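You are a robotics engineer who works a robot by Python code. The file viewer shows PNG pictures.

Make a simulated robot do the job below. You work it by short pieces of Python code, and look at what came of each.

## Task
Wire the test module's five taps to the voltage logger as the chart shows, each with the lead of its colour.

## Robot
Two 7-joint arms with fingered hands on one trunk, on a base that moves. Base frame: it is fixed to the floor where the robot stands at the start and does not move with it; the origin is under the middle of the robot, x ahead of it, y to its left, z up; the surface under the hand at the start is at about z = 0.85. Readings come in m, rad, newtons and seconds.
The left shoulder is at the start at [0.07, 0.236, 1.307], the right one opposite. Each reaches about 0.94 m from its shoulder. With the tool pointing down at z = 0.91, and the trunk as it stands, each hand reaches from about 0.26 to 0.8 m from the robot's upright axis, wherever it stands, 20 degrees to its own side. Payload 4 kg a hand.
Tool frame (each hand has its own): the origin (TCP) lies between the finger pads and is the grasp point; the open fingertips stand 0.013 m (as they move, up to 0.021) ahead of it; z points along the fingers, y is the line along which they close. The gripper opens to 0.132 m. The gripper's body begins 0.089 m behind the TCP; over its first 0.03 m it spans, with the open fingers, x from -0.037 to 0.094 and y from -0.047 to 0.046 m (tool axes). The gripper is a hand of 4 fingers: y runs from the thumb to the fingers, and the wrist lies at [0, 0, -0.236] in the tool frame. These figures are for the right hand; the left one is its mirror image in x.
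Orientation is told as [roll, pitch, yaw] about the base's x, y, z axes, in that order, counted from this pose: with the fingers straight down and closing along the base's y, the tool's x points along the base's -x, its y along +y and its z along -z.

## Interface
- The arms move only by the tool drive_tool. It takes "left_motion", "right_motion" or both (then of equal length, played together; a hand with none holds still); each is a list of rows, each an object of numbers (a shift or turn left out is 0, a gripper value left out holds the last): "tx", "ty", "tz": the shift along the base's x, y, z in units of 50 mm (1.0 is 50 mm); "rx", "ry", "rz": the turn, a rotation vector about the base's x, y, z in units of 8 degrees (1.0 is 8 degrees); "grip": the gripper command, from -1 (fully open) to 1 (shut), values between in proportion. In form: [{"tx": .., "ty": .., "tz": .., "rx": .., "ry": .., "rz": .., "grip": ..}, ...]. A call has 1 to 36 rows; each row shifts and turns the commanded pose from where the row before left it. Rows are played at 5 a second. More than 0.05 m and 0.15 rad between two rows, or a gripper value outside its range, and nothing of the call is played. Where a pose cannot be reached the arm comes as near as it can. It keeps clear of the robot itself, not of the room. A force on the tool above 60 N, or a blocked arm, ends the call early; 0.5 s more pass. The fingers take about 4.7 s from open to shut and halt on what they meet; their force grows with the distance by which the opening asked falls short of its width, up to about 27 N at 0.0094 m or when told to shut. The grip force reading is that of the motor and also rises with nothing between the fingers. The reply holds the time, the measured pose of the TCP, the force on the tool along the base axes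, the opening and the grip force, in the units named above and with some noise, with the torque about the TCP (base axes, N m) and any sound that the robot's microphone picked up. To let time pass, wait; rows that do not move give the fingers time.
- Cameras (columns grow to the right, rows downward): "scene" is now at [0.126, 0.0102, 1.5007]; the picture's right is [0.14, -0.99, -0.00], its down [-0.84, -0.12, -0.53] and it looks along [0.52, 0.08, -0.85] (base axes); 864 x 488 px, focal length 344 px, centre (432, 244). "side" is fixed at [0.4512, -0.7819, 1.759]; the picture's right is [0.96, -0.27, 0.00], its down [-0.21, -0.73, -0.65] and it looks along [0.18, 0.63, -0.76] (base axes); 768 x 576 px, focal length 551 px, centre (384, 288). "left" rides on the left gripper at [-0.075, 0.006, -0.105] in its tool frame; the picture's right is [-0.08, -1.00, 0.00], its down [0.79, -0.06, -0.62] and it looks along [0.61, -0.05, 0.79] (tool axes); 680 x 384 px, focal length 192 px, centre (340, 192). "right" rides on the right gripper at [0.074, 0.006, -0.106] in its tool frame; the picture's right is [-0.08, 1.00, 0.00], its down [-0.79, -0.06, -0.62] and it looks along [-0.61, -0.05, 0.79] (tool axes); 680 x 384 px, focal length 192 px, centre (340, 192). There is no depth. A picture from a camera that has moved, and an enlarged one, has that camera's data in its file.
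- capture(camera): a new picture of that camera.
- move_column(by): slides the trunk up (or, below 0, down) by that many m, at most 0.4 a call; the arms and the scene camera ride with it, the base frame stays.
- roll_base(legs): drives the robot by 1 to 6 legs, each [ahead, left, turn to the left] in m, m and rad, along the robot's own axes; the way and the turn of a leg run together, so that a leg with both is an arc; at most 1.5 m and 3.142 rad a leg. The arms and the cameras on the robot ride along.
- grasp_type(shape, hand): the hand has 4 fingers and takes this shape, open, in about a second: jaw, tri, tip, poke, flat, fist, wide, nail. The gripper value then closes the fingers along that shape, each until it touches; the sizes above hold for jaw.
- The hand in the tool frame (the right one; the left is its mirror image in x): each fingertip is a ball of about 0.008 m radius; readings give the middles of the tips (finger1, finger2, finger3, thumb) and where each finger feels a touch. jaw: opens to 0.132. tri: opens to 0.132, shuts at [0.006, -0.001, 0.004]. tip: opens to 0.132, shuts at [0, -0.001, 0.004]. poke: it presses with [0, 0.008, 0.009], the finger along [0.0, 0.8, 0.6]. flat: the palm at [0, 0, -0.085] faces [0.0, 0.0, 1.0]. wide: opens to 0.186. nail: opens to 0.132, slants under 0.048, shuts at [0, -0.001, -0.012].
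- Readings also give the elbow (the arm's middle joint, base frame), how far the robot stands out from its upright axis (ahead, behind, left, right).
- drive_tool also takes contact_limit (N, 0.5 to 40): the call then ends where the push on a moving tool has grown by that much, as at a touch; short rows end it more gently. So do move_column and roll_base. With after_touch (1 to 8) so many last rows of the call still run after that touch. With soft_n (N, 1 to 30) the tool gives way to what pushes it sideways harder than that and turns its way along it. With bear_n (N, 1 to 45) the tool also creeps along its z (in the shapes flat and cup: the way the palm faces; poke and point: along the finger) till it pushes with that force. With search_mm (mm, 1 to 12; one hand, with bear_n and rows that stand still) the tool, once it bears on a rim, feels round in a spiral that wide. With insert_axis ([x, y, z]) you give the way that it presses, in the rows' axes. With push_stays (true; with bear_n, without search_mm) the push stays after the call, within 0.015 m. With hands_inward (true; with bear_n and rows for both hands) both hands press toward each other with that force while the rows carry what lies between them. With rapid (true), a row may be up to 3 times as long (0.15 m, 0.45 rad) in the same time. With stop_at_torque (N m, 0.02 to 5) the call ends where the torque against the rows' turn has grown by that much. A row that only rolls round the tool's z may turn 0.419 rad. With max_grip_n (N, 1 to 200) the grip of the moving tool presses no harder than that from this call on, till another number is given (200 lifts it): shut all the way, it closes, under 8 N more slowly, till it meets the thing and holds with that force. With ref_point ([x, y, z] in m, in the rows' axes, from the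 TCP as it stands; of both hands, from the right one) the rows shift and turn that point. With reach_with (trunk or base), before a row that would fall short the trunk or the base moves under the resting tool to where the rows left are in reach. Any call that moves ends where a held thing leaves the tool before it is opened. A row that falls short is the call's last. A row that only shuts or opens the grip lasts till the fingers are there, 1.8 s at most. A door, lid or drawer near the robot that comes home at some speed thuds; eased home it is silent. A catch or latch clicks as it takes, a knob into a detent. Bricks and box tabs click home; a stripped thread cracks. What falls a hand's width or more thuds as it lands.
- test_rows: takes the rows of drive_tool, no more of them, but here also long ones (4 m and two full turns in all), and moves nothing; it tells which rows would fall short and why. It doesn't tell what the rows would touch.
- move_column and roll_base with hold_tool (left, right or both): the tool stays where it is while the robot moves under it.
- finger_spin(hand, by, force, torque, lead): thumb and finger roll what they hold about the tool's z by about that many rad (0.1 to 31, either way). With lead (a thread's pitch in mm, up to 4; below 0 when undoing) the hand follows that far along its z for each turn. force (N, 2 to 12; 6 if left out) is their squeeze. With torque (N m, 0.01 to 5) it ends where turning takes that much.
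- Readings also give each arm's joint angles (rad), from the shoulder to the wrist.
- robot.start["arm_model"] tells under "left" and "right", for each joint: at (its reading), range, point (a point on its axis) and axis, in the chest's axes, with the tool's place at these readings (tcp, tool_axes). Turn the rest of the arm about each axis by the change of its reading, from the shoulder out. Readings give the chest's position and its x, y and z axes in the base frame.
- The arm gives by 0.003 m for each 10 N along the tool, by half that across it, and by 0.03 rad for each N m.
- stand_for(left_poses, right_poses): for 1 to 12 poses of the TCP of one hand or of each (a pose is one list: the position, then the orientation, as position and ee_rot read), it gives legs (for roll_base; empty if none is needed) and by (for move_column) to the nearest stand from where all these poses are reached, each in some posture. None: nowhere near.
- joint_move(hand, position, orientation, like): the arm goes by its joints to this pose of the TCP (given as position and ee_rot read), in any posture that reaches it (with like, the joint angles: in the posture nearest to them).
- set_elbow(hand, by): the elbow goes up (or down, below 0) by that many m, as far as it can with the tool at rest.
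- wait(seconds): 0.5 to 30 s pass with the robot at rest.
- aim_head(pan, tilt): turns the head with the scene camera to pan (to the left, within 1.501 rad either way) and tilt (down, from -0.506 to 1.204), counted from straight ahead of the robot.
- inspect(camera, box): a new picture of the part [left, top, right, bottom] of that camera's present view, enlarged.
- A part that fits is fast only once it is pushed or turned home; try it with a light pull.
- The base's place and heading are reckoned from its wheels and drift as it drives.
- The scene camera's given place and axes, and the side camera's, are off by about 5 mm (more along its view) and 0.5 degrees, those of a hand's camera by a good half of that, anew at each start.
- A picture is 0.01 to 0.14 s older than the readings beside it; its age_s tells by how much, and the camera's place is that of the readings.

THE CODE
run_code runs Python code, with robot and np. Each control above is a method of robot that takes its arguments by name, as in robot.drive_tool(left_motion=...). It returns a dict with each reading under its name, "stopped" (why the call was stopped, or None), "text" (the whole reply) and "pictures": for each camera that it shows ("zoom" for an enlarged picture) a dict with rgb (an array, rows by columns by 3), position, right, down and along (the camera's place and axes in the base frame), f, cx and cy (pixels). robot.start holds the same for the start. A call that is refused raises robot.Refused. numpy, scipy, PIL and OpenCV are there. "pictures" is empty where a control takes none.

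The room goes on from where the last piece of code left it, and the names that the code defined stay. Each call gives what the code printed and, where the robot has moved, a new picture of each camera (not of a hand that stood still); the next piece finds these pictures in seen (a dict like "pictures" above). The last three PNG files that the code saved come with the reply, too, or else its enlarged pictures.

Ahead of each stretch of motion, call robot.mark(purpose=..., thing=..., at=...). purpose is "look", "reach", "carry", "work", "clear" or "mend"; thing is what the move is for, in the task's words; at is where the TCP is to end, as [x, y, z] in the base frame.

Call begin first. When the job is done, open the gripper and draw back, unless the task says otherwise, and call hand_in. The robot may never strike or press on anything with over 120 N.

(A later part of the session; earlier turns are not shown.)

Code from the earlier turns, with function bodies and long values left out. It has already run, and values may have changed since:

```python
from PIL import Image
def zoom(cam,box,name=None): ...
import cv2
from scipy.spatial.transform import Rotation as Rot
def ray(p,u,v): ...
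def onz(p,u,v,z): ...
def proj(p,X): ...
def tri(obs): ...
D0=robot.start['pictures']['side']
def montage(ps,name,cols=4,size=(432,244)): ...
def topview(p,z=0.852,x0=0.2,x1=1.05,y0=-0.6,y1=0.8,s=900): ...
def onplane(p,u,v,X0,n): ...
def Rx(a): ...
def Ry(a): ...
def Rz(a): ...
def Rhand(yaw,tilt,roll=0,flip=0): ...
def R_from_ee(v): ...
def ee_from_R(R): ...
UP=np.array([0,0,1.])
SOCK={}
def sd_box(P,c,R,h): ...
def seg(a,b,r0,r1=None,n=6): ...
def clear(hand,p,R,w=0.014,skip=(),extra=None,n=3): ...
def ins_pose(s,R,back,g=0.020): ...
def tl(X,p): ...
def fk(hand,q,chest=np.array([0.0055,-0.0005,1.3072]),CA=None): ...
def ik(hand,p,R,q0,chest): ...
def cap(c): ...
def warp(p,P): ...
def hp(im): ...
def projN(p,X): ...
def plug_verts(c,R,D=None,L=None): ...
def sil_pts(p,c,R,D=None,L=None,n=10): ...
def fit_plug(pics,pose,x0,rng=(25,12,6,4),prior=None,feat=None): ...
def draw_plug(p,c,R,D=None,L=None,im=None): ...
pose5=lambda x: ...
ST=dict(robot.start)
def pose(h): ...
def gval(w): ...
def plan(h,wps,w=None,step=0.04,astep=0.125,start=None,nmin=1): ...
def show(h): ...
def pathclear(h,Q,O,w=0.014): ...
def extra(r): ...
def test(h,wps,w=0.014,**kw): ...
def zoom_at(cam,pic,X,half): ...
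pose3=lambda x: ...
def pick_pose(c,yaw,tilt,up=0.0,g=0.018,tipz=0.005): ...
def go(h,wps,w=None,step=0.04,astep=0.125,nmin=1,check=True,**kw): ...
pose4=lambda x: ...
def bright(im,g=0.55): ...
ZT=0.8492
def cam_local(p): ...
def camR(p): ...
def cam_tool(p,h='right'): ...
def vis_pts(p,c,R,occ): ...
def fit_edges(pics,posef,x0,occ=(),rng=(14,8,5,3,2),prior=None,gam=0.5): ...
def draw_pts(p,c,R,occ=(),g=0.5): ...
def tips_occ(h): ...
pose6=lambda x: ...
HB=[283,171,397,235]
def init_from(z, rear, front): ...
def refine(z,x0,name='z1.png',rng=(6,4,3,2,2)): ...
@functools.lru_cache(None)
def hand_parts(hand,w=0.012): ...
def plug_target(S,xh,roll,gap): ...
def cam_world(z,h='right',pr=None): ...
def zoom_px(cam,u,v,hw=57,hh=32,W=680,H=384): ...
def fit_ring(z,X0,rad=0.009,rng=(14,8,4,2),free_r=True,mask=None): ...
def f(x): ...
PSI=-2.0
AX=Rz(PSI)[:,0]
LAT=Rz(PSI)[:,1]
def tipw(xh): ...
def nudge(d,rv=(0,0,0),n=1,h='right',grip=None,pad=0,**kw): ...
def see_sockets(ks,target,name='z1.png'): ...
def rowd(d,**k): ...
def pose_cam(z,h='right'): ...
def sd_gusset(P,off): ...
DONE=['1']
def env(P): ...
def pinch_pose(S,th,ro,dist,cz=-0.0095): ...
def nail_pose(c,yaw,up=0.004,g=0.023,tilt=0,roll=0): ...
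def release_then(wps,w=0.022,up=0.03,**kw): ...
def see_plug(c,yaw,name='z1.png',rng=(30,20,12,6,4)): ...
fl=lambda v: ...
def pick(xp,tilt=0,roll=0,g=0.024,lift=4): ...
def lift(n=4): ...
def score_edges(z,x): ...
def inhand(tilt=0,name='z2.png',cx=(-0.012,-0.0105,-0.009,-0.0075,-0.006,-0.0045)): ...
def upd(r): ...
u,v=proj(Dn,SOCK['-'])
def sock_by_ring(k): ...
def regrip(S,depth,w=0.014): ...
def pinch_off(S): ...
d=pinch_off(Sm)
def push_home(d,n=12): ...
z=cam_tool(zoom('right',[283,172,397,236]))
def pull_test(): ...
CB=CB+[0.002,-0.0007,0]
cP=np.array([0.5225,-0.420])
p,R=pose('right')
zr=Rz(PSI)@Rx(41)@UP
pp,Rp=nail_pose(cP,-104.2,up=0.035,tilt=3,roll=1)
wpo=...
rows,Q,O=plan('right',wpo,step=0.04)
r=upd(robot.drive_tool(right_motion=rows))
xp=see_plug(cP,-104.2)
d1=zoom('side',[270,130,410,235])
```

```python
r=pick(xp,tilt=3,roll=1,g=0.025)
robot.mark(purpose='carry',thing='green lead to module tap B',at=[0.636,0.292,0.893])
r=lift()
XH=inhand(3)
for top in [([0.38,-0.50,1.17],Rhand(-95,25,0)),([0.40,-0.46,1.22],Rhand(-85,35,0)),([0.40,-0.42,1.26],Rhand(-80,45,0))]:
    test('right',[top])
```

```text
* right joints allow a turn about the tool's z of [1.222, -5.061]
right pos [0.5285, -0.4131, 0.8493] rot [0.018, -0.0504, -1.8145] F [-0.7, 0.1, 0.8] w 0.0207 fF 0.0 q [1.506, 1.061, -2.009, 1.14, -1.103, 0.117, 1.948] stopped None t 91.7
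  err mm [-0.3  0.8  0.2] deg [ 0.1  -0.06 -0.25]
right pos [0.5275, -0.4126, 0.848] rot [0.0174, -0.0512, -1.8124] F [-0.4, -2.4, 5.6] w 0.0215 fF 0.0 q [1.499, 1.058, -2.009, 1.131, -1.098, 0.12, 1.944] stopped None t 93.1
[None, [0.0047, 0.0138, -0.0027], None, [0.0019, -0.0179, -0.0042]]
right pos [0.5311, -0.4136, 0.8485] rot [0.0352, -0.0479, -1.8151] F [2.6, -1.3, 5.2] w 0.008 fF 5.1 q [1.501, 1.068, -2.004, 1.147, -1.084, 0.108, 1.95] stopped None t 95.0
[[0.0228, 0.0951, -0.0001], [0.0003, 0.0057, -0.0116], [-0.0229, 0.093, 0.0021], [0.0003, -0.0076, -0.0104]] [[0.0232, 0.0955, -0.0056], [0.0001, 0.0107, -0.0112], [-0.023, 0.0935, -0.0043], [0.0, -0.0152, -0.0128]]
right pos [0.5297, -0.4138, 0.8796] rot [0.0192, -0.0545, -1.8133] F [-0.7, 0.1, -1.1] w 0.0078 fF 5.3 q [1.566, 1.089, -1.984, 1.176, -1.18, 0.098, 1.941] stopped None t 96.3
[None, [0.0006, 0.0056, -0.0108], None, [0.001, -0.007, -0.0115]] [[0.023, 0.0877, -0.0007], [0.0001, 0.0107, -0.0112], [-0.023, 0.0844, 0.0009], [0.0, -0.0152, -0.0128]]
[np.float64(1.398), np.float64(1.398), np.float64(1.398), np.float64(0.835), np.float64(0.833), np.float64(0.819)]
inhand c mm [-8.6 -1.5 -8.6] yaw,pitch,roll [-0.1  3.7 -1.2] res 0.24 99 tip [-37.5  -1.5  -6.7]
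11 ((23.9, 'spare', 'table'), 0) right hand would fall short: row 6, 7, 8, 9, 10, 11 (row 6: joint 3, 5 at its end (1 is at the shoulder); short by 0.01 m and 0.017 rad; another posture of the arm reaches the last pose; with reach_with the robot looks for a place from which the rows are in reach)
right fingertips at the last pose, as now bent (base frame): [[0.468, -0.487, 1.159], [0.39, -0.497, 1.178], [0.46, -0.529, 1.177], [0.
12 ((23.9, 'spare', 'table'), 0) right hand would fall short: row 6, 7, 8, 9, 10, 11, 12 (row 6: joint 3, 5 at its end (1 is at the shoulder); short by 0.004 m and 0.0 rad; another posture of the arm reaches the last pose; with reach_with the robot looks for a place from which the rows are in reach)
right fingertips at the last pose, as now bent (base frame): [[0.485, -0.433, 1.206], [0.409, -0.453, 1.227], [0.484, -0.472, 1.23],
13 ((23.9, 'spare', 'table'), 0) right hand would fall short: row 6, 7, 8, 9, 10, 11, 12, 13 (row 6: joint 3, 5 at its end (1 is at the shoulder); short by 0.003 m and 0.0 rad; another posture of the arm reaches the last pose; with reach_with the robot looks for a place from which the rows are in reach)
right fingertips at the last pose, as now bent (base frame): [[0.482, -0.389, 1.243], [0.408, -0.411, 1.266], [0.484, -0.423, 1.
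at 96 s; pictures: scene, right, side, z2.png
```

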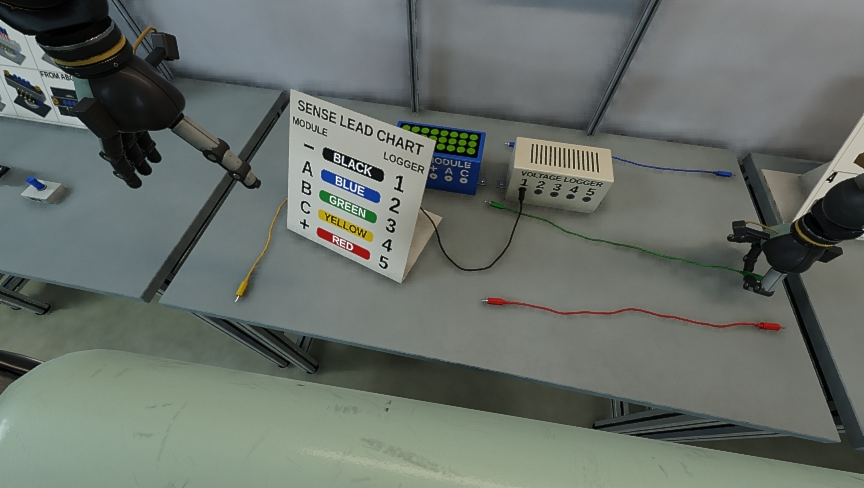

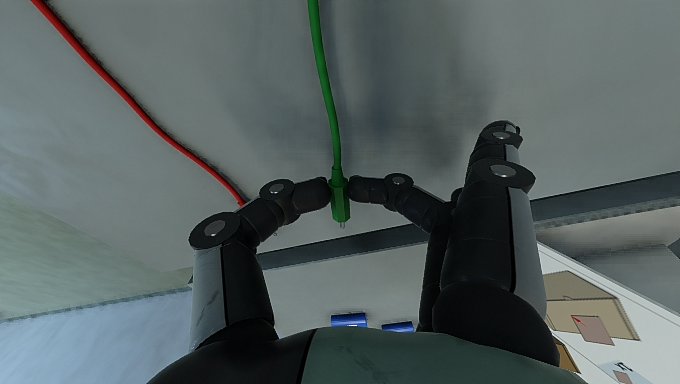

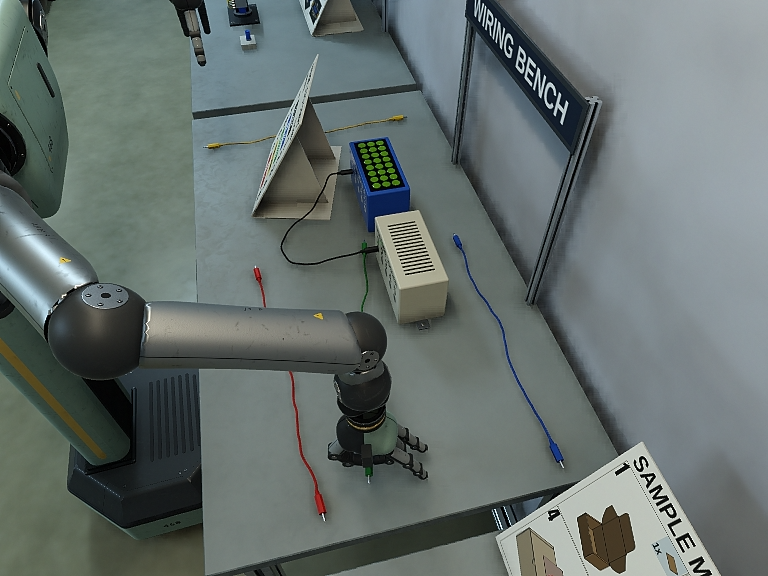

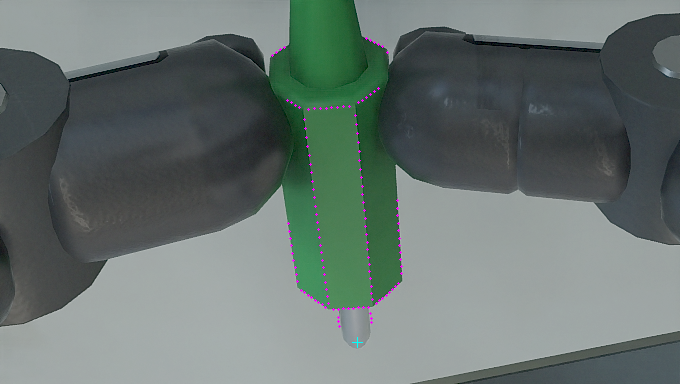

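```python
def resample(P,n):
    P=np.array(P,float);s=np.r_[0,np.cumsum(np.linalg.norm(np.diff(P,axis=0),axis=1))];t=np.linspace(0,s[-1],n);return np.stack([np.interp(t,s,P[:,k]) for k in range(3)],1)
def sim_cable(X0,Q,O,xh,L=0.55,mu=0.6,mp=0.35,EI=1.1e-4,settle=4):
    # node0,1 = held plug; last two = free plug. mass per length 1
    X=X0.copy();n=len(X);l=L/(n-1);m=np.full(n,l);m[-2:]+=mp/2;V=np.zeros_like(X);dt=4e-4;ks=3e4;kb=EI*9.81/l**3
    c,Rp=pose6(xh);A=[q+o@(c+Rp[:,0]*l/2) for q,o in zip(Q,O)];B=[q+o@(c-Rp[:,0]*l/2) for q,o in zip(Q,O)]
    A+=[A[-1]]*settle;B+=[B[-1]]*settle;ns=int(0.2/dt);tr=[X.copy()];Rb=Rz(PSI)
    boxes=[(np.array([*(SOCK[k]+AX*0.05)[:2],0.85]),np.array([0.053,0.108,0.117])) for k in '3+']
    for i in range(len(A)-1):
        for j in range(ns):
            s=(j+1)/ns;D=X[1:]-X[:-1];ln=np.sqrt((D*D).sum(1))[:,None];T=D/ln
            f=T*(ks*(ln-l)+3*((V[1:]-V[:-1])*T).sum(1)[:,None]);F=np.zeros_like(X);F[:-1]+=f;F[1:]-=f
            K=(D[1:]-D[:-1])*kb+(V[2:]-2*V[1:-1]+V[:-2])*kb*0.012;F[:-2]-=K;F[1:-1]+=2*K;F[2:]-=K
            V+=dt*(F/m[:,None]-2.0*V);V[:,2]-=9.81*dt
            pen=(ZT+0.003-X[:,2])/dt-V[:,2];g=pen>0
            if g.any():
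                V[g,2]+=pen[g];vt=np.hypot(V[g,0],V[g,1])+1e-12;V[g,:2]*=np.maximum(0,1-mu*pen[g]/vt)[:,None]
            X+=V*dt
            if j%4==0:
              for cb,hb in boxes:
                q=(X-cb)@Rb;dd=hb-np.abs(q);ins=np.where(dd.min(1)>0)[0]
                for a in ins:
                    k=dd[a].argmin();nn=Rb[:,k]*np.sign(q[a,k]);X[a]+=nn*dd[a,k];V[a]-=nn*min(0,V[a]@nn)
            X[0]=A[i]*(1-s)+A[i+1]*s;X[1]=B[i]*(1-s)+B[i+1]*s;V[0]=(A[i+1]-A[i])/0.2;V[1]=(B[i+1]-B[i])/0.2
        tr.append(X.copy())
    d=X[-1]-X[-2];print('free plug',((X[-1]+X[-2])/2).round(3),'yaw',round(np.degrees(np.arctan2(d[1],d[0]))));return tr
def draw_tr(trs,name,bg=None):
    ims=[]
    for tr in trs:
        im=topview(bg or cap('side'),s=500).copy()
        for i,X in enumerate(tr):
            if i%3 and i<len(tr)-1: continue
            pts=np.stack([(0.8-X[:,1])*500,(1.05-X[:,0])*500],1).astype(np.int32);last=i==len(tr)-1
            cv2.polylines(im,[pts],False,(255,0,255) if last else (255,int(255*i/len(tr)),0),2 if last else 1);cv2.circle(im,tuple(pts[-1].tolist()),3,(0,255,255),-1)
        ims.append({'rgb':im})
    montage(ims,name,2,(700,425))
def plug_c():
    p,R=pose('right');c,Rp=pose6(XH);return p+R@(c+Rp[:,0]*0.01)
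X0=resample([plug_c(),[0.56,-0.29,0.86],[0.59,-0.18,0.852],[0.60,-0.07,0.852],[0.635,0.0,0.852],[0.656,0.101,0.852]],28)
ptB,RtB=plug_target(SOCK['B'],XH,27,0.004);pm=ptB-LAT*0.05-AX*0.004+UP*0.006
trs=[];WP=[]
for mid in ([([0.40,-0.53,1.05],Rhand(-95,20,20)),([0.42,-0.45,1.22],Rhand(-60,40,35)),([0.52,-0.1,1.17],Rhand(-10,25,30))],
            [([0.40,-0.50,1.08],Rhand(-90,20,25)),([0.42,-0.40,1.25],Rhand(-50,45,35)),([0.50,-0.1,1.2],Rhand(0,35,30))],
            [([0.38,-0.56,1.05],Rhand(-90,20,20)),([0.40,-0.3,1.12],Rhand(-10,25,30))],
            [([0.42,-0.46,1.12],Rhand(-85,25,30)),([0.45,-0.36,1.31],Rhand(-40,55,30)),([0.52,-0.08,1.22],Rhand(0,35,30))]):
    wp=mid+[([0.61,0.14,0.97],RtB),(pm,RtB)];rows,Q,O=plan('right',wp,step=0.045,astep=0.14);WP.append(wp)
    print(len(rows),pathclear('right',Q,O,0.012),robot.test_rows(right_motion=rows[:36])['text'][:120])
    trs.append(sim_cable(X0,Q,O,XH))
draw_tr(trs,'z1.png')
```

```text
34 ((14.2, 'spare', 'module'), 34) every row is in reach
right fingertips at the last pose, as now bent (base frame): [[0.609, 0.322, 0.937], [0.629, 0.247
free plug [ 0.564 -0.167  0.852] yaw 49
33 ((14.2, 'spare', 'module'), 33) every row is in reach
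right fingertips at the last pose, as now bent (base frame): [[0.61, 0.322, 0.937], [0.63, 0.247, 
free plug [ 0.561 -0.155  0.852] yaw 57
40 ((14.2, 'spare', 'module'), 40) every row is in reach
right fingertips at the last pose, as now bent (base frame): [[0.593, 0.236, 0.998], [0.613, 0.162
free plug [ 0.571 -0.154  0.852] yaw 62
34 ((14.2, 'spare', 'module'), 34) every row is in reach
right fingertips at the last pose, as now bent (base frame): [[0.61, 0.322, 0.937], [0.63, 0.247, 
free plug [ 0.548 -0.182  0.852] yaw 29
at 96 s; pictures: scene, side, z1.png
```

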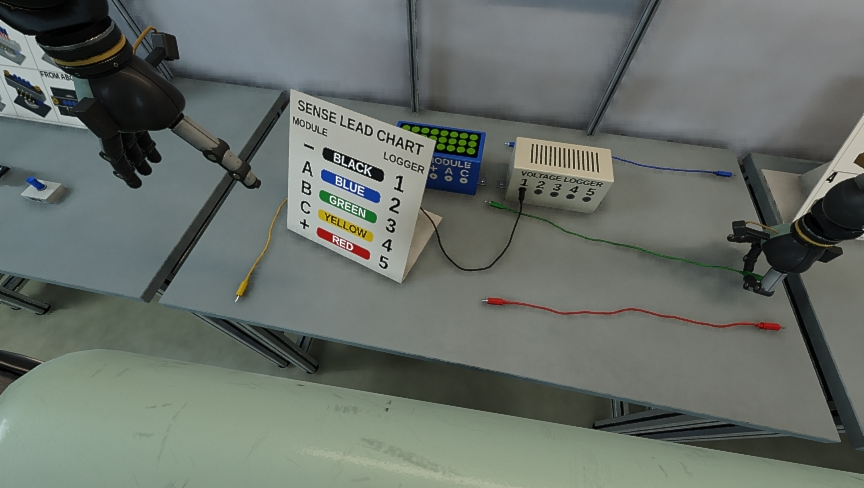

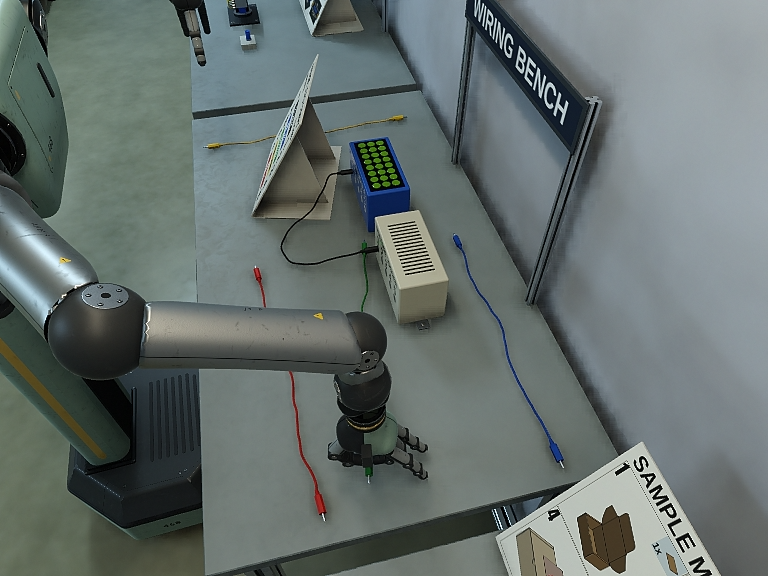

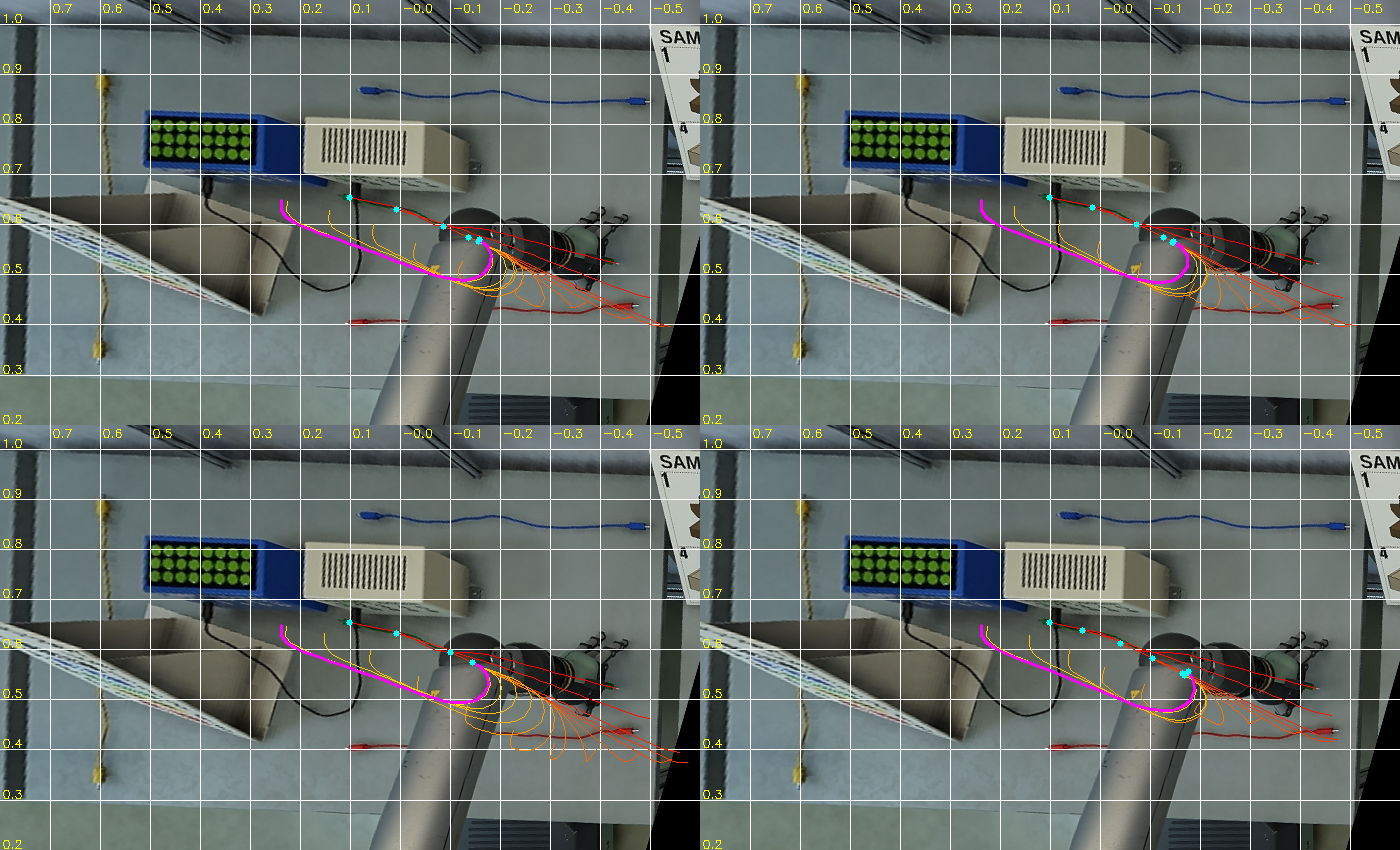

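```python
r=go('right',WP[1],step=0.045,astep=0.14);print(r['right_fingertips'])
z=cam_tool(zoom('right',HB));XH=refine(z,XH,'z2.png',rng=(14,10,6,4,2,2))
S,d=see_sockets('+A','B')
```

```text
* right_touch [None, [-0.0001, 0.0053, -0.0105], None, [-0.0001, -0.0072, -0.0114]]
  * right joints allow a turn about the tool's z of [2.967, -4.712]
right pos [0.6299, 0.2434, 0.8966] rot [0.4678, -0.0562, -0.0656] F [-0.3, -0.1, 0.2] w 0.0078 fF 5.0 q [1.262, 0.15, -1.422, 1.037, -1.094, -0.054, 0.836] stopped None t 104.0
  err mm [-1.4  0.6 -2.5] deg [-0.23  0.16 -0.14]
[[0.023, 0.0877, -0.0007], [0.0001, 0.0107, -0.0112], [-0.0223, 0.0833, 0.0006], [0.0, -0.0152, -0.0128]]
inhand c mm [-8.3 -1.3 -8.8] yaw,pitch,roll [ 0.2  4.5 -0. ] res 0.23 118 tip [-37.2  -1.2  -6.6]
   + by ring size [-1.1  0.8 -0.1] on plane [ 0.   1.2 -0.9] 0.03
   A by ring size [-1.1  0.8 -0.1] on plane [ 0.   0.8 -0.9] 0.24
shift [-1.2  0.8 -0.1] res 0.04 | socket-tip: gap 8.5 left 49.90 up -3.45 | plug yaw 0.5 pitch-up -0.7
at 104 s; pictures: scene, right, side, z2.png, z1.png
```

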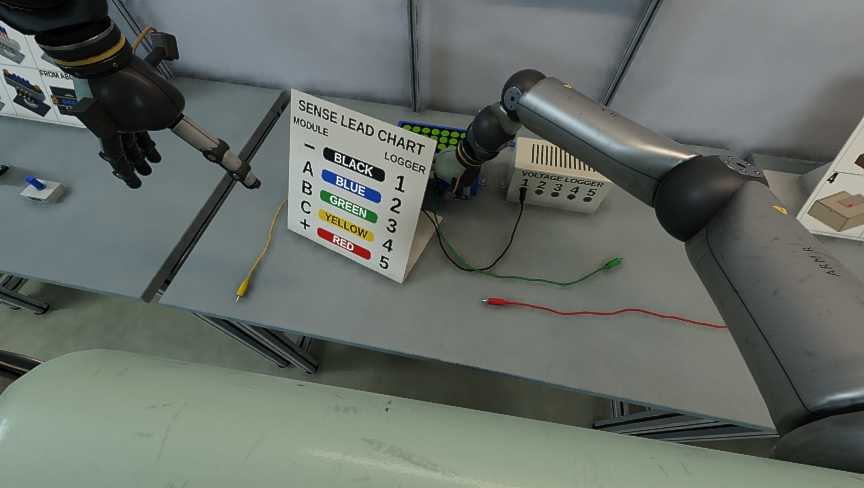

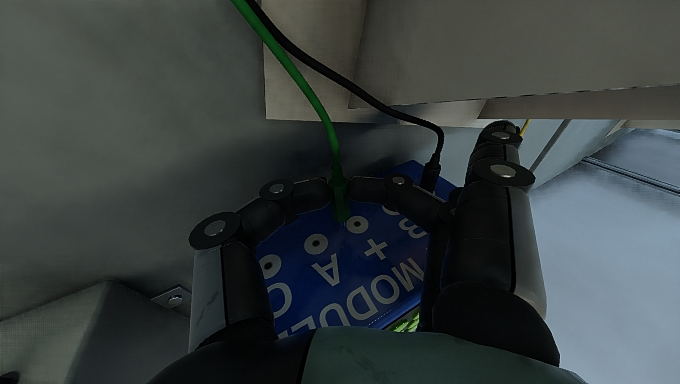

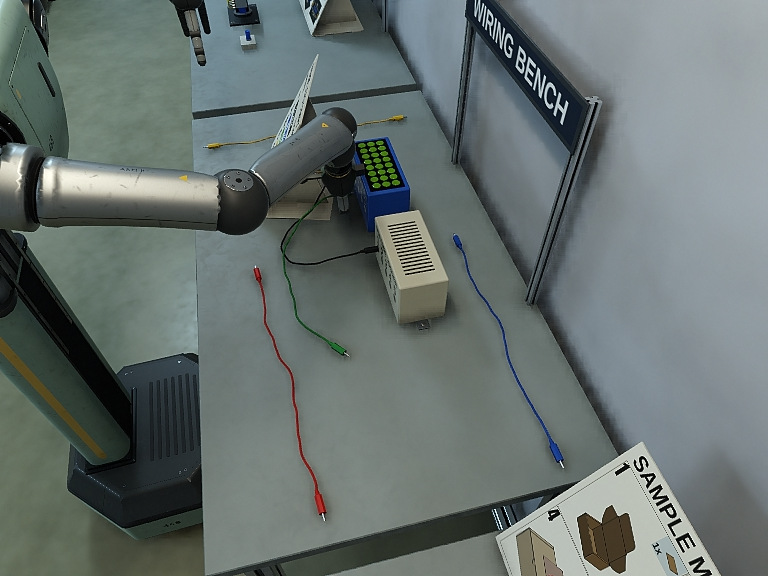

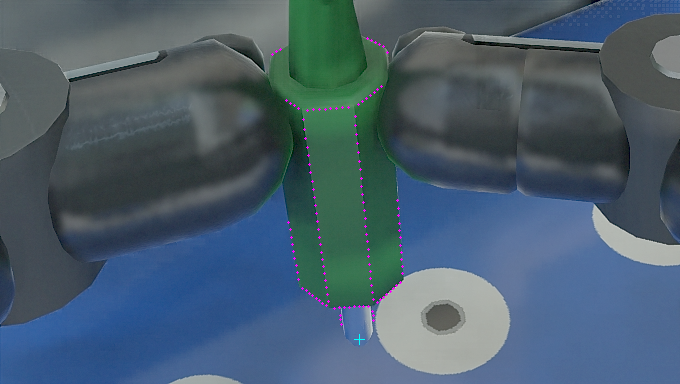

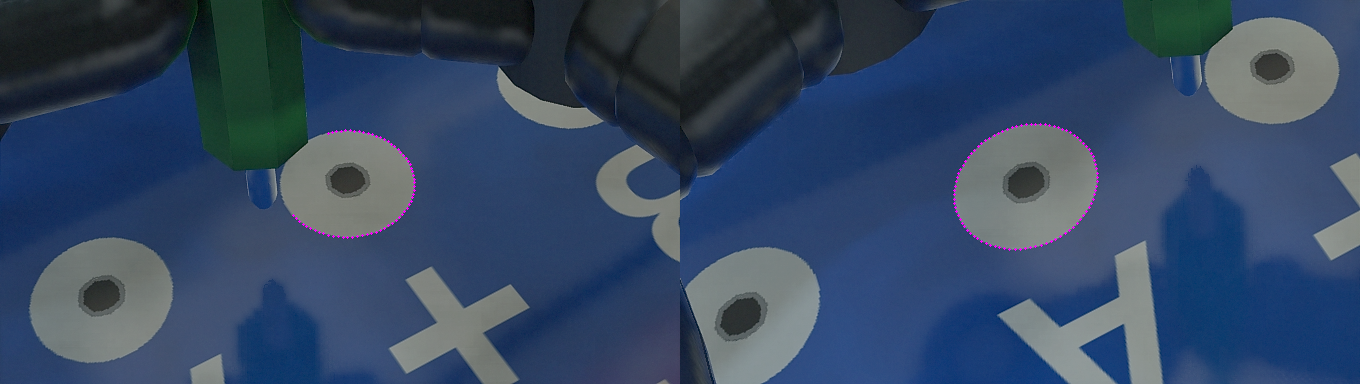

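```python
def fore_clear(pt,Rt):
    ch=np.array(ST['chest position']);q2,err=ik('right',pt,Rt,np.array(ST['right_joint angles']),ch);pts=fk('right',q2,ch)[2]
    sg=np.array(seg(pts[3],pts[4],0.055,0.045,10)+seg(pts[4],pts[5],0.045,0.04,4));return min((round(float((v-sg[:,3]).min()*1e3),1),k) for k,v in env(sg[:,:3]).items())
pt,Rt=plug_target(S,XH,27,0.003);print(clear('right',pt,Rt,0.012,n=6),fore_clear(pt,Rt))
assert fore_clear(pt,Rt)[0]>10
r=go('right',[(pt,Rt)],step=0.012,contact_limit=3.5)
z=cam_tool(zoom('right',HB));XH=refine(z,XH,'z2.png',rng=(14,10,6,4,2,2))
S,d=see_sockets('B+','B')
```

```text
[(8.1, 'finger', 'plug-'), (10.3, 'spare', 'module'), (13.8, 'cam', 'board'), (14.0, 'body', 'module'), (18.9, 'box', 'module'), (19.3, 'box', 'cells')] (21.5, 'board')
  * right_touch [None, [-0.0001, 0.0051, -0.0109], None, [0.0001, -0.0076, -0.0105]]
  * right joints allow a turn about the tool's z of [3.142, -4.712]
right pos [0.6386, 0.2926, 0.8928] rot [0.4784, -0.0682, -0.0742] F [-0.2, 0.1, -0.3] w 0.0077 fF 5.0 q [1.272, -0.002, -1.442, 0.857, -1.056, -0.042, 0.813] stopped None t 106.5
  err mm [ 1.3 -0.8  0. ] deg [ 0.32 -0.07  0.01]
inhand c mm [-8.4 -1.3 -7.9] yaw,pitch,roll [ 1.4  7.4 -0.2] res 0.25 115 tip [-37.2  -0.6  -4.2]
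   B by ring size [-0.5  0.5 -0.3] on plane [ 0.   0.7 -0.6] 0.24
   + by ring size [-0.7  0.4 -0.1] on plane [ 0.   0.4 -0.6] 0.24
shift [-0.8  0.4 -0. ] res 0.09 | socket-tip: gap 1.8 left -1.21 up 1.78 | plug yaw 2.4 pitch-up -2.0
at 107 s; pictures: scene, right, side, z2.png, z1.png
```

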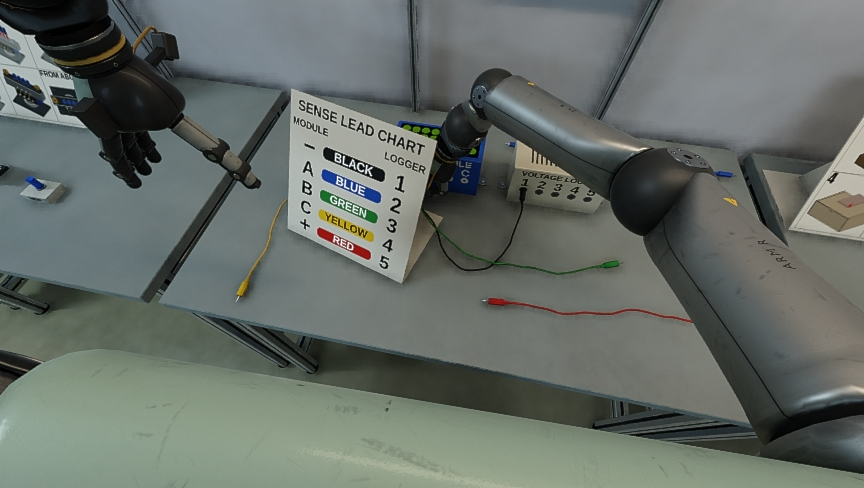

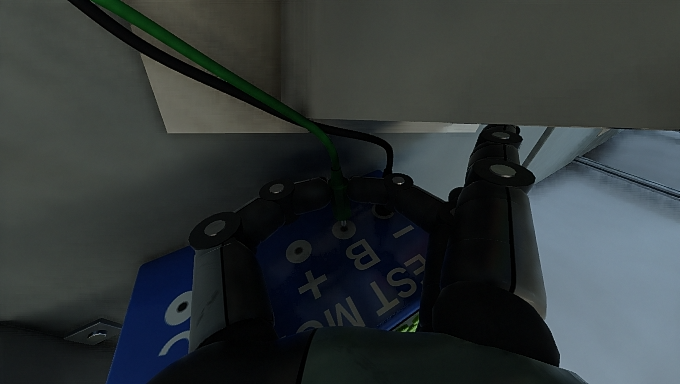

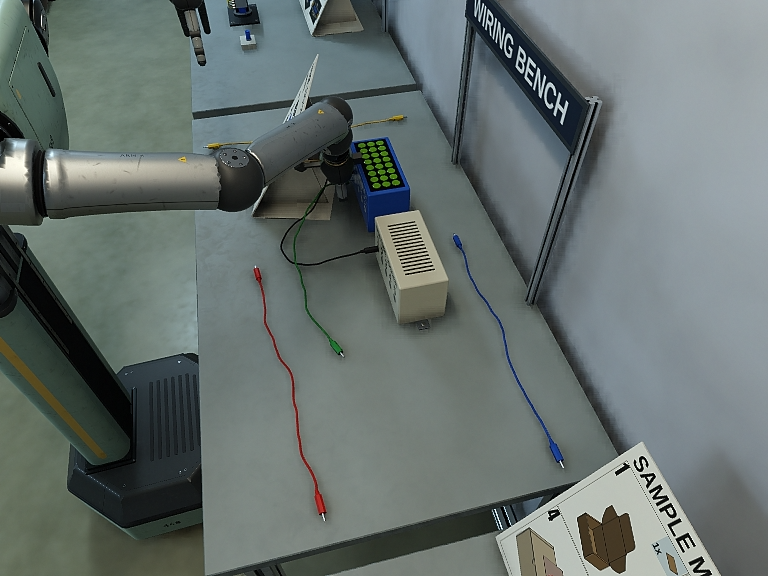

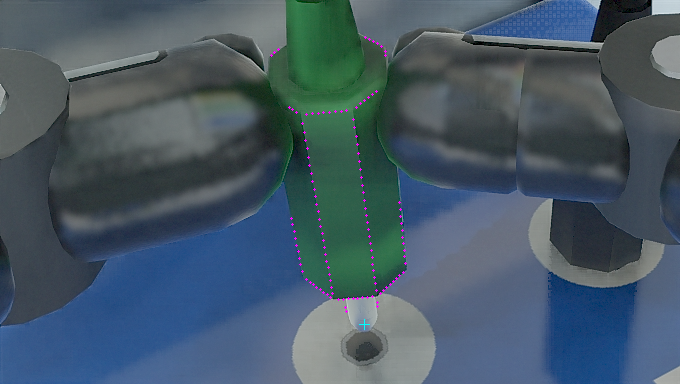

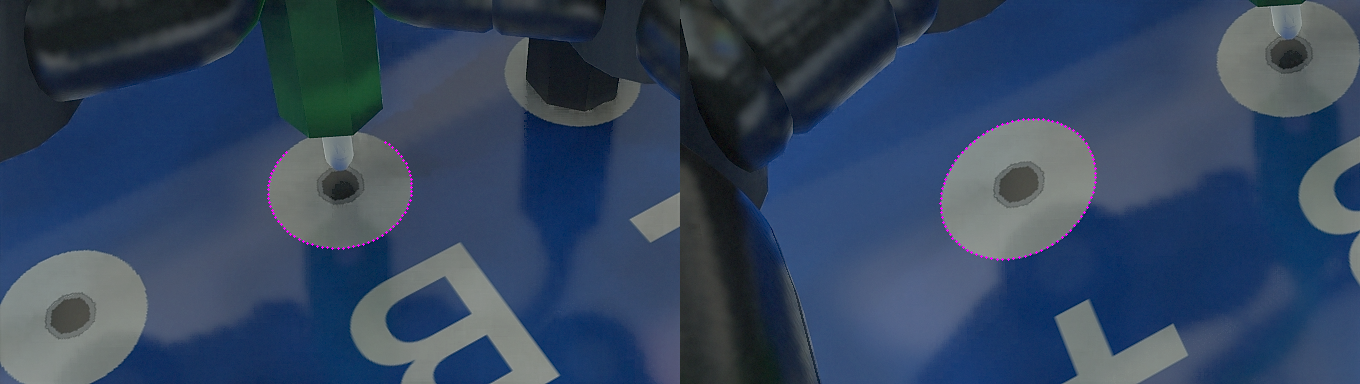

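```python
def align_to(S,xh,roll,gap=0.002,frac=1.0):
    p,R=pose('right');pt,Rt=plug_target(S,xh,roll,gap)
    if frac<1:
        rv=Rot.from_matrix(Rt@R.T).as_rotvec();ax=AX*(rv@AX);Rt=Rot.from_rotvec(ax+(rv-ax)*frac).as_matrix()@R
        c,Rp=pose6(xh);pt=S-AX*gap-Rt@(c+Rp[:,0]*0.029)
    return pt,Rt
pt,Rt=align_to(S,XH,30,frac=0.6);print(clear('right',pt,Rt,0.012,n=6),fore_clear(pt,Rt))
robot.mark(purpose='work',thing='green lead into module tap B',at=fl(pt+AX*0.009))
r=go('right',[(pt,Rt)],step=0.003,astep=0.03)
z=cam_tool(zoom('right',HB));XH=refine(z,XH,'z2.png',rng=(14,10,6,4,2,2))
S,d=see_sockets('B+','B')
def stage1(d,depth=0.0068):
    c=d-AX*(d@AX);tot=d@AX+depth+0.0018;n=int(np.ceil(tot/0.0013))
    rows=[rowd(c+AX*tot/n*0.5)]+[rowd(AX*tot/n)]*(n-1)+[rowd(AX*tot/n*0.5)]+[{}]*2
    r=upd(robot.drive_tool(right_motion=rows,contact_limit=6,max_grip_n=8));show('right');extra(r);print(r['right_torque']);return r
if np.linalg.norm(d-AX*(d@AX))<0.002:
    r=stage1(d)
    z=cam_tool(zoom('right',HB));XH=refine(z,XH,'z2.png',rng=(14,10,6,4,2,2))
    S,d=see_sockets('B+','B')
```

```text
[(8.5, 'spare', 'module'), (10.7, 'finger', 'plug-'), (14.8, 'cam', 'board'), (15.1, 'body', 'module'), (18.1, 'box', 'module'), (19.5, 'box', 'cells')] (25.3, 'board')
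  * right_touch [None, [0.0009, 0.0052, -0.011], None, [-0.0005, -0.0077, -0.0118]]
  * right joints allow a turn about the tool's z of [2.967, -4.712]
right pos [0.637, 0.2942, 0.8964] rot [0.5233, -0.0833, -0.0991] F [0.8, -0.4, -0.3] w 0.0077 fF 4.6 q [1.239, 0.056, -1.412, 0.96, -1.011, -0.084, 0.843] stopped None t 108.0
  err mm [-1.7  1.6  2.4] deg [-0.27  0.19  0.22]
inhand c mm [-8.4 -1.2 -8. ] yaw,pitch,roll [1.7 7.2 0.1] res 0.25 117 tip [-37.2  -0.3  -4.4]
   B by ring size [0.2 0.3 0.7] on plane [0.  0.3 0.9] 0.2
   + by ring size [0.  0.3 1. ] on plane [0.  0.3 1. ] 0.25
shift [-0.1  0.3  1. ] res 0.5 | socket-tip: gap 4.5 left -1.92 up -1.52 | plug yaw 1.4 pitch-up -0.6
at 108 s; pictures: scene, side, z2.png, z1.png
```

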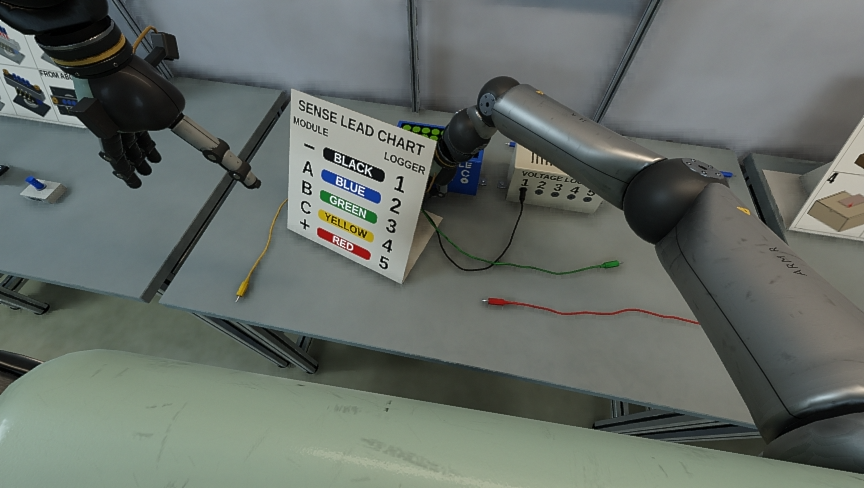

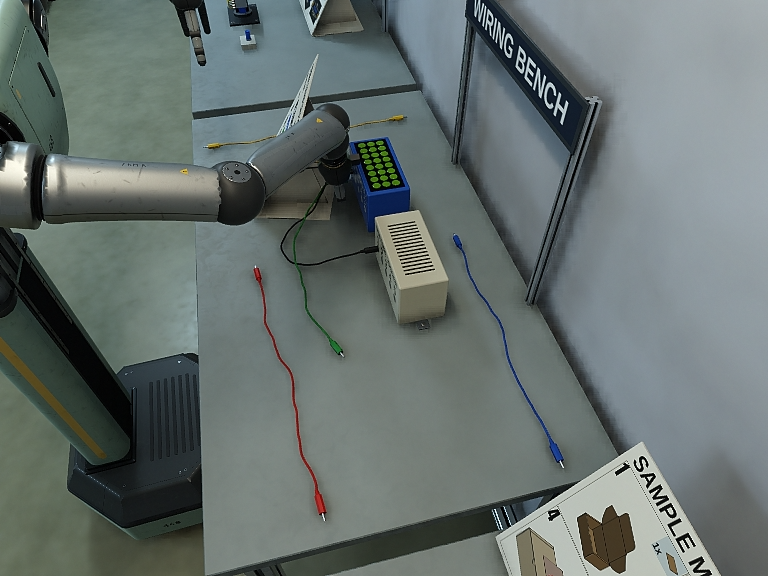

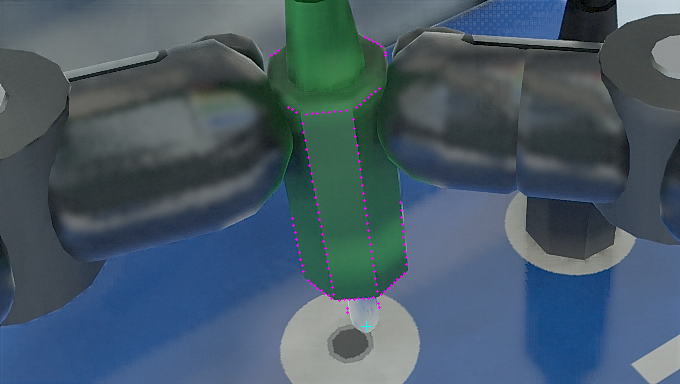

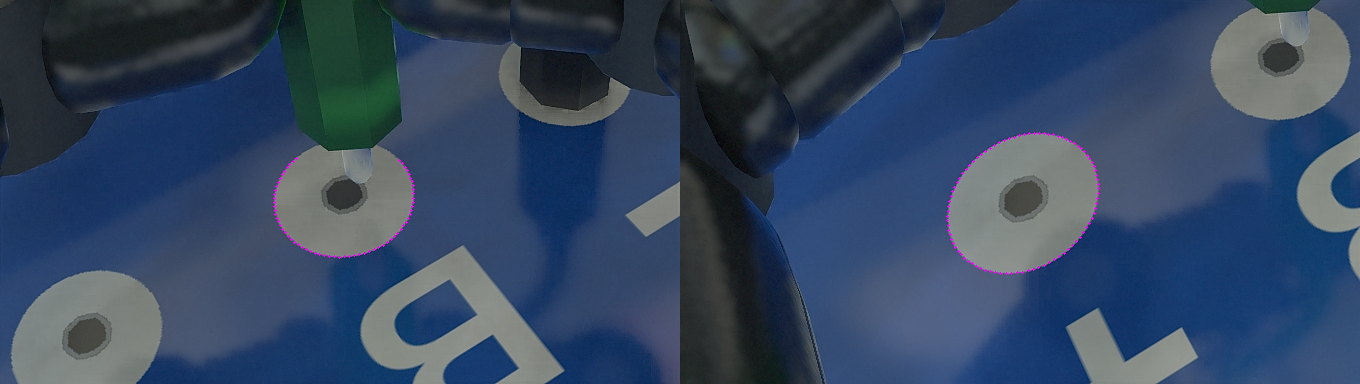

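```python
def look(ks,target):
    global XH
    z=cam_tool(zoom('right',HB));XH=refine(z,XH,'z2.png',rng=(14,10,6,4,2,2));return see_sockets(ks,target)
def creep_in(ks,target,d,tol=0.0009,n=3):
    for i in range(n):
        c=d-AX*(d@AX)
        if np.linalg.norm(c)<tol and d@AX<0.0032: return True,d
        adv=max(0,d@AX-0.0018) if i==0 else max(0,min(0.0008,d@AX-0.001)) if d@AX<0.003 else d@AX-0.0018
        upd(robot.drive_tool(right_motion=[rowd((c+AX*adv)/2)]*2));S,d=look(ks,target)
    return np.linalg.norm(d-AX*(d@AX))<0.0013,d
ok,d=creep_in('B+','B',d)
if ok:
    r=stage1(d);S,d=look('B+','B')
```

```text
inhand c mm [-7.8 -1.2 -8.6] yaw,pitch,roll [1.1 7.8 0.5] res 0.17 112 tip [-36.5  -0.7  -4.6]
   B by ring size [-0.6  1.  -0.4] on plane [ 0.   1.2 -0.8] 0.23
   + by ring size [-0.8  0.9 -0.2] on plane [ 0.   0.9 -0.7] 0.23
shift [-0.9  0.9 -0.2] res 0.24 | socket-tip: gap 1.8 left 0.39 up 0.85 | plug yaw 1.1 pitch-up -1.4
inhand c mm [-7.9 -1.2 -8.5] yaw,pitch,roll [1.1 7.4 0.6] res 0.22 114 tip [-36.7  -0.7  -4.8]
   B by ring size [-0.1 -0.8 -1.5] on plane [-0.  -0.8 -1.5] 0.22
   + by ring size [-0.3 -1.  -1.2] on plane [-0.  -1.  -1.4] 0.24
shift [-0.4 -1.  -1.1] res 0.4 | socket-tip: gap 0.2 left 0.18 up -0.16 | plug yaw 0.9 pitch-up -1.1
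right pos [0.648, 0.2927, 0.894] rot [0.5246, -0.0848, -0.0981] F [-3.9, -0.5, -1.0] w 0.0072 fF 8.1 q [1.251, 0.028, -1.421, 0.876, -1.007, -0.045, 0.803] stopped None t 112.1
  * left_mean force [-0.54, -0.13, -0.03]
  * right_mean force [-3.61, 0.41, -0.19]
  * right_touch [None, [-0.0003, 0.0043, -0.0106], [-0.0308, 0.0762, -0.001], [0.0004, -0.0067, -0.0116]]
  * right joints allow a turn about the tool's z of [3.142, -4.712]
[0.0, -0.05, 0.02]
inhand c mm [-7.2 -0.9 -8.9] yaw,pitch,roll [ 0.6  8.8 -0.5] res 0.06 104 tip [-35.9  -0.7  -4.5]
   B by ring size [-0.2  0.8 -0.2] on plane [ 0.   0.9 -0.4] 0.24
   + by ring size [-0.6  0.7  0.1] on plane [ 0.   0.7 -0.3] 0.24
shift [-0.7  0.7  0.1] res 0.26 | socket-tip: gap -5.9 left -0.18 up 0.15 | plug yaw 1.2 pitch-up -2.5
at 112 s; pictures: scene, right, side, z2.png, z1.png
```

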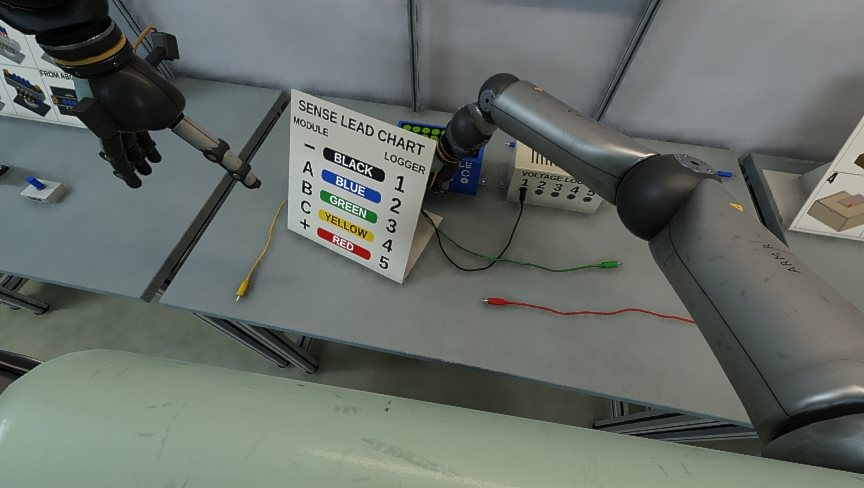

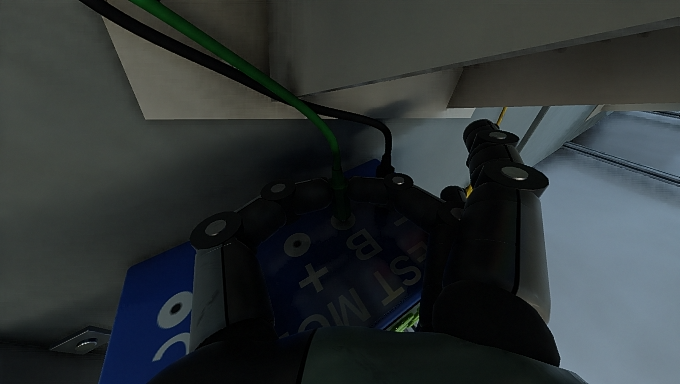

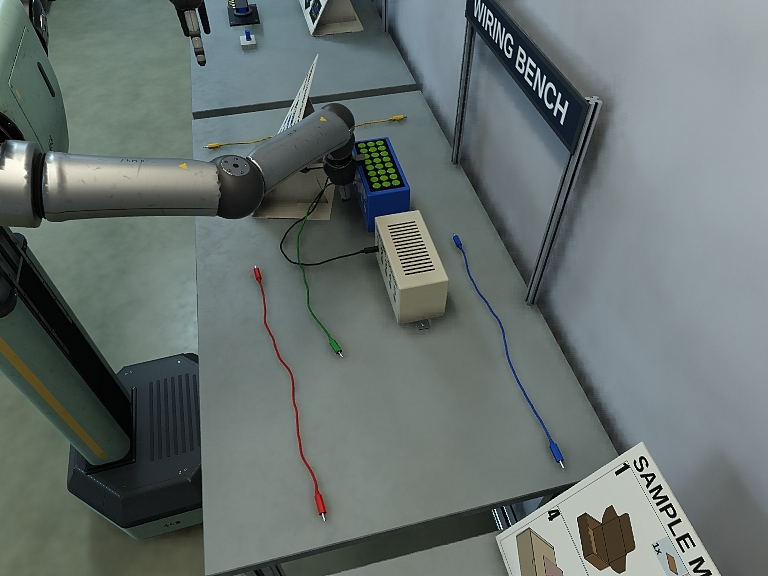

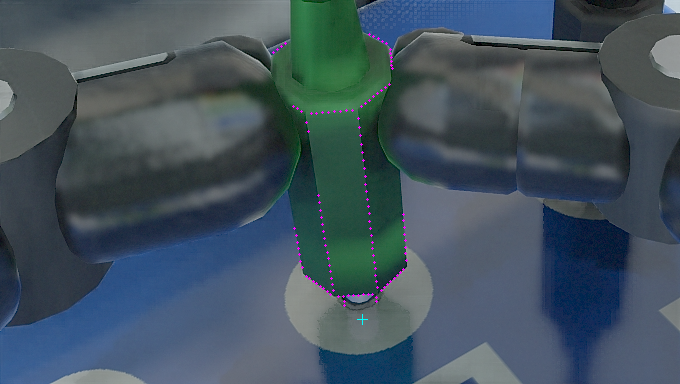

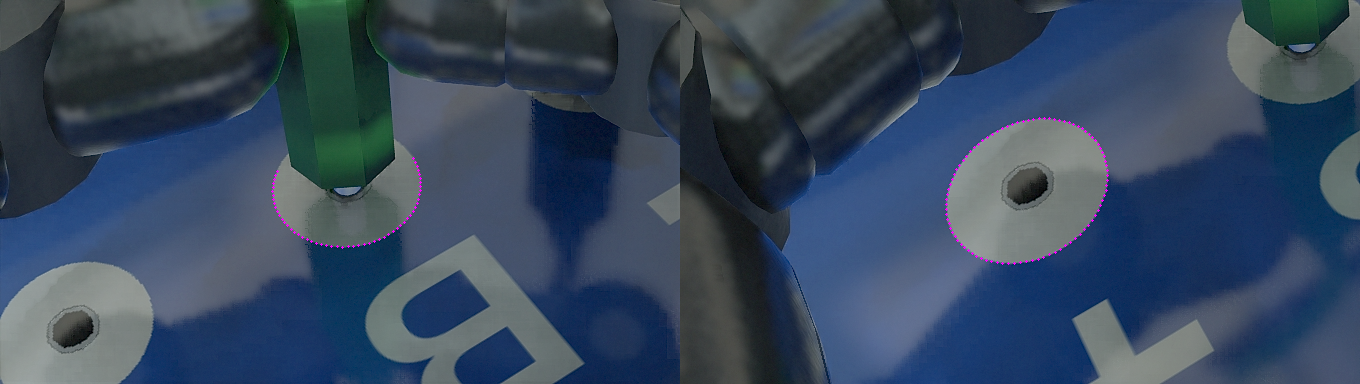

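```python
def finish(S,d,ref,off):
    r=regrip(S,-d@AX)
    z=cam_tool(zoom('right',[283,175,397,239]));Image.fromarray(bright(z['rgb'],0.5)).save('z1.png')
    Sm=sock_by_ring(ref)+LAT*off;d2=pinch_off(Sm)
    T=[x for x in r.get('right_touch') or [] if x is not None]
    if len(T)<2 or np.linalg.norm(d2-AX*(d2@AX))>0.004: print('CHECK');return False
    r=push_home(d2,n=int(round((d2@AX-0.0345+0.006)/0.00125)))
    ok=r.get('heard') is not None
    if ok and 'right_mean force' in r: pull_test()
    z=cam_tool(zoom('right',[283,175,397,239]));Image.fromarray(bright(z['rgb'],0.5)).save('z2.png');return ok
def side_zoom(X,name='z3.png',hw=40):
    u,v=proj(D0,X);z=zoom('side',[int(u)-hw,int(v)-hw*3//4,int(u)+hw,int(v)+hw*3//4]);Image.fromarray(bright(z['rgb'],0.6)).save(name);return z
print(finish(S,d,'+',0.036));side_zoom(SOCK['B'])
```

```text
regrip move [-13.8   1.9  -1.6]
right pos [0.6335, 0.2952, 0.8913] rot [0.5239, -0.0837, -0.0996] F [0.4, 0.7, 0.2] w 0.0013 fF 8.1 q [1.229, 0.059, -1.408, 0.969, -1.007, -0.093, 0.841] stopped None t 115.7
  * left_mean force [-0.18, 0.0, -0.23]
  * right_mean force [-0.19, -0.01, -0.12]
  * right_touch [None, [-0.0015, 0.001, -0.0122], None, [-0.0007, -0.0053, -0.0108]]
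  * right joints allow a turn about the tool's z of [2.967, -4.712]
[[0.0228, 0.0862, 0.0002], [-0.0008, 0.0076, -0.0116], [-0.0234, 0.0879, -0.001], [0.0002, -0.0127, -0.0132]]
socket-pinch: dist 45.0 left 0.52 up 0.22
right pos [0.644, 0.2945, 0.8913] rot [0.5238, -0.0815, -0.0963] F [-11.8, 0.2, 0.1] w 0.0015 fF 8.1 q [1.244, 0.024, -1.417, 0.876, -1.007, -0.051, 0.801] stopped None t 118.9
  * left_mean force [0.62, 0.2, -0.07]
  * right_mean force [-12.41, -0.82, 0.24]
  * right_touch [None, [-0.0011, 0.0013, -0.0104], None, [-0.0013, -0.0055, -0.0116]]
  * right joints allow a turn about the tool's z of [3.142, -4.712]
  * heard snap
[-0.01, -0.1, -0.08]
right pos [0.6411, 0.2946, 0.8918] rot [0.5254, -0.0823, -0.103] F [2.8, -1.3, 0.2] w 0.0014 fF 8.1 q [1.237, 0.04, -1.41, 0.92, -1.009, -0.075, 0.82] stopped None t 120.4
  * left_mean force [0.05, 0.0, 0.25]
  * right_mean force [2.3, -0.6, -0.05]
  * right_touch [None, [-0.0007, 0.0012, -0.0111], None, [-0.0002, -0.0051, -0.0109]]
  * right joints allow a turn about the tool's z of [3.142, -4.712]
True
at 120 s; pictures: scene, right, side, z1.png, z2.png, z3.png
```

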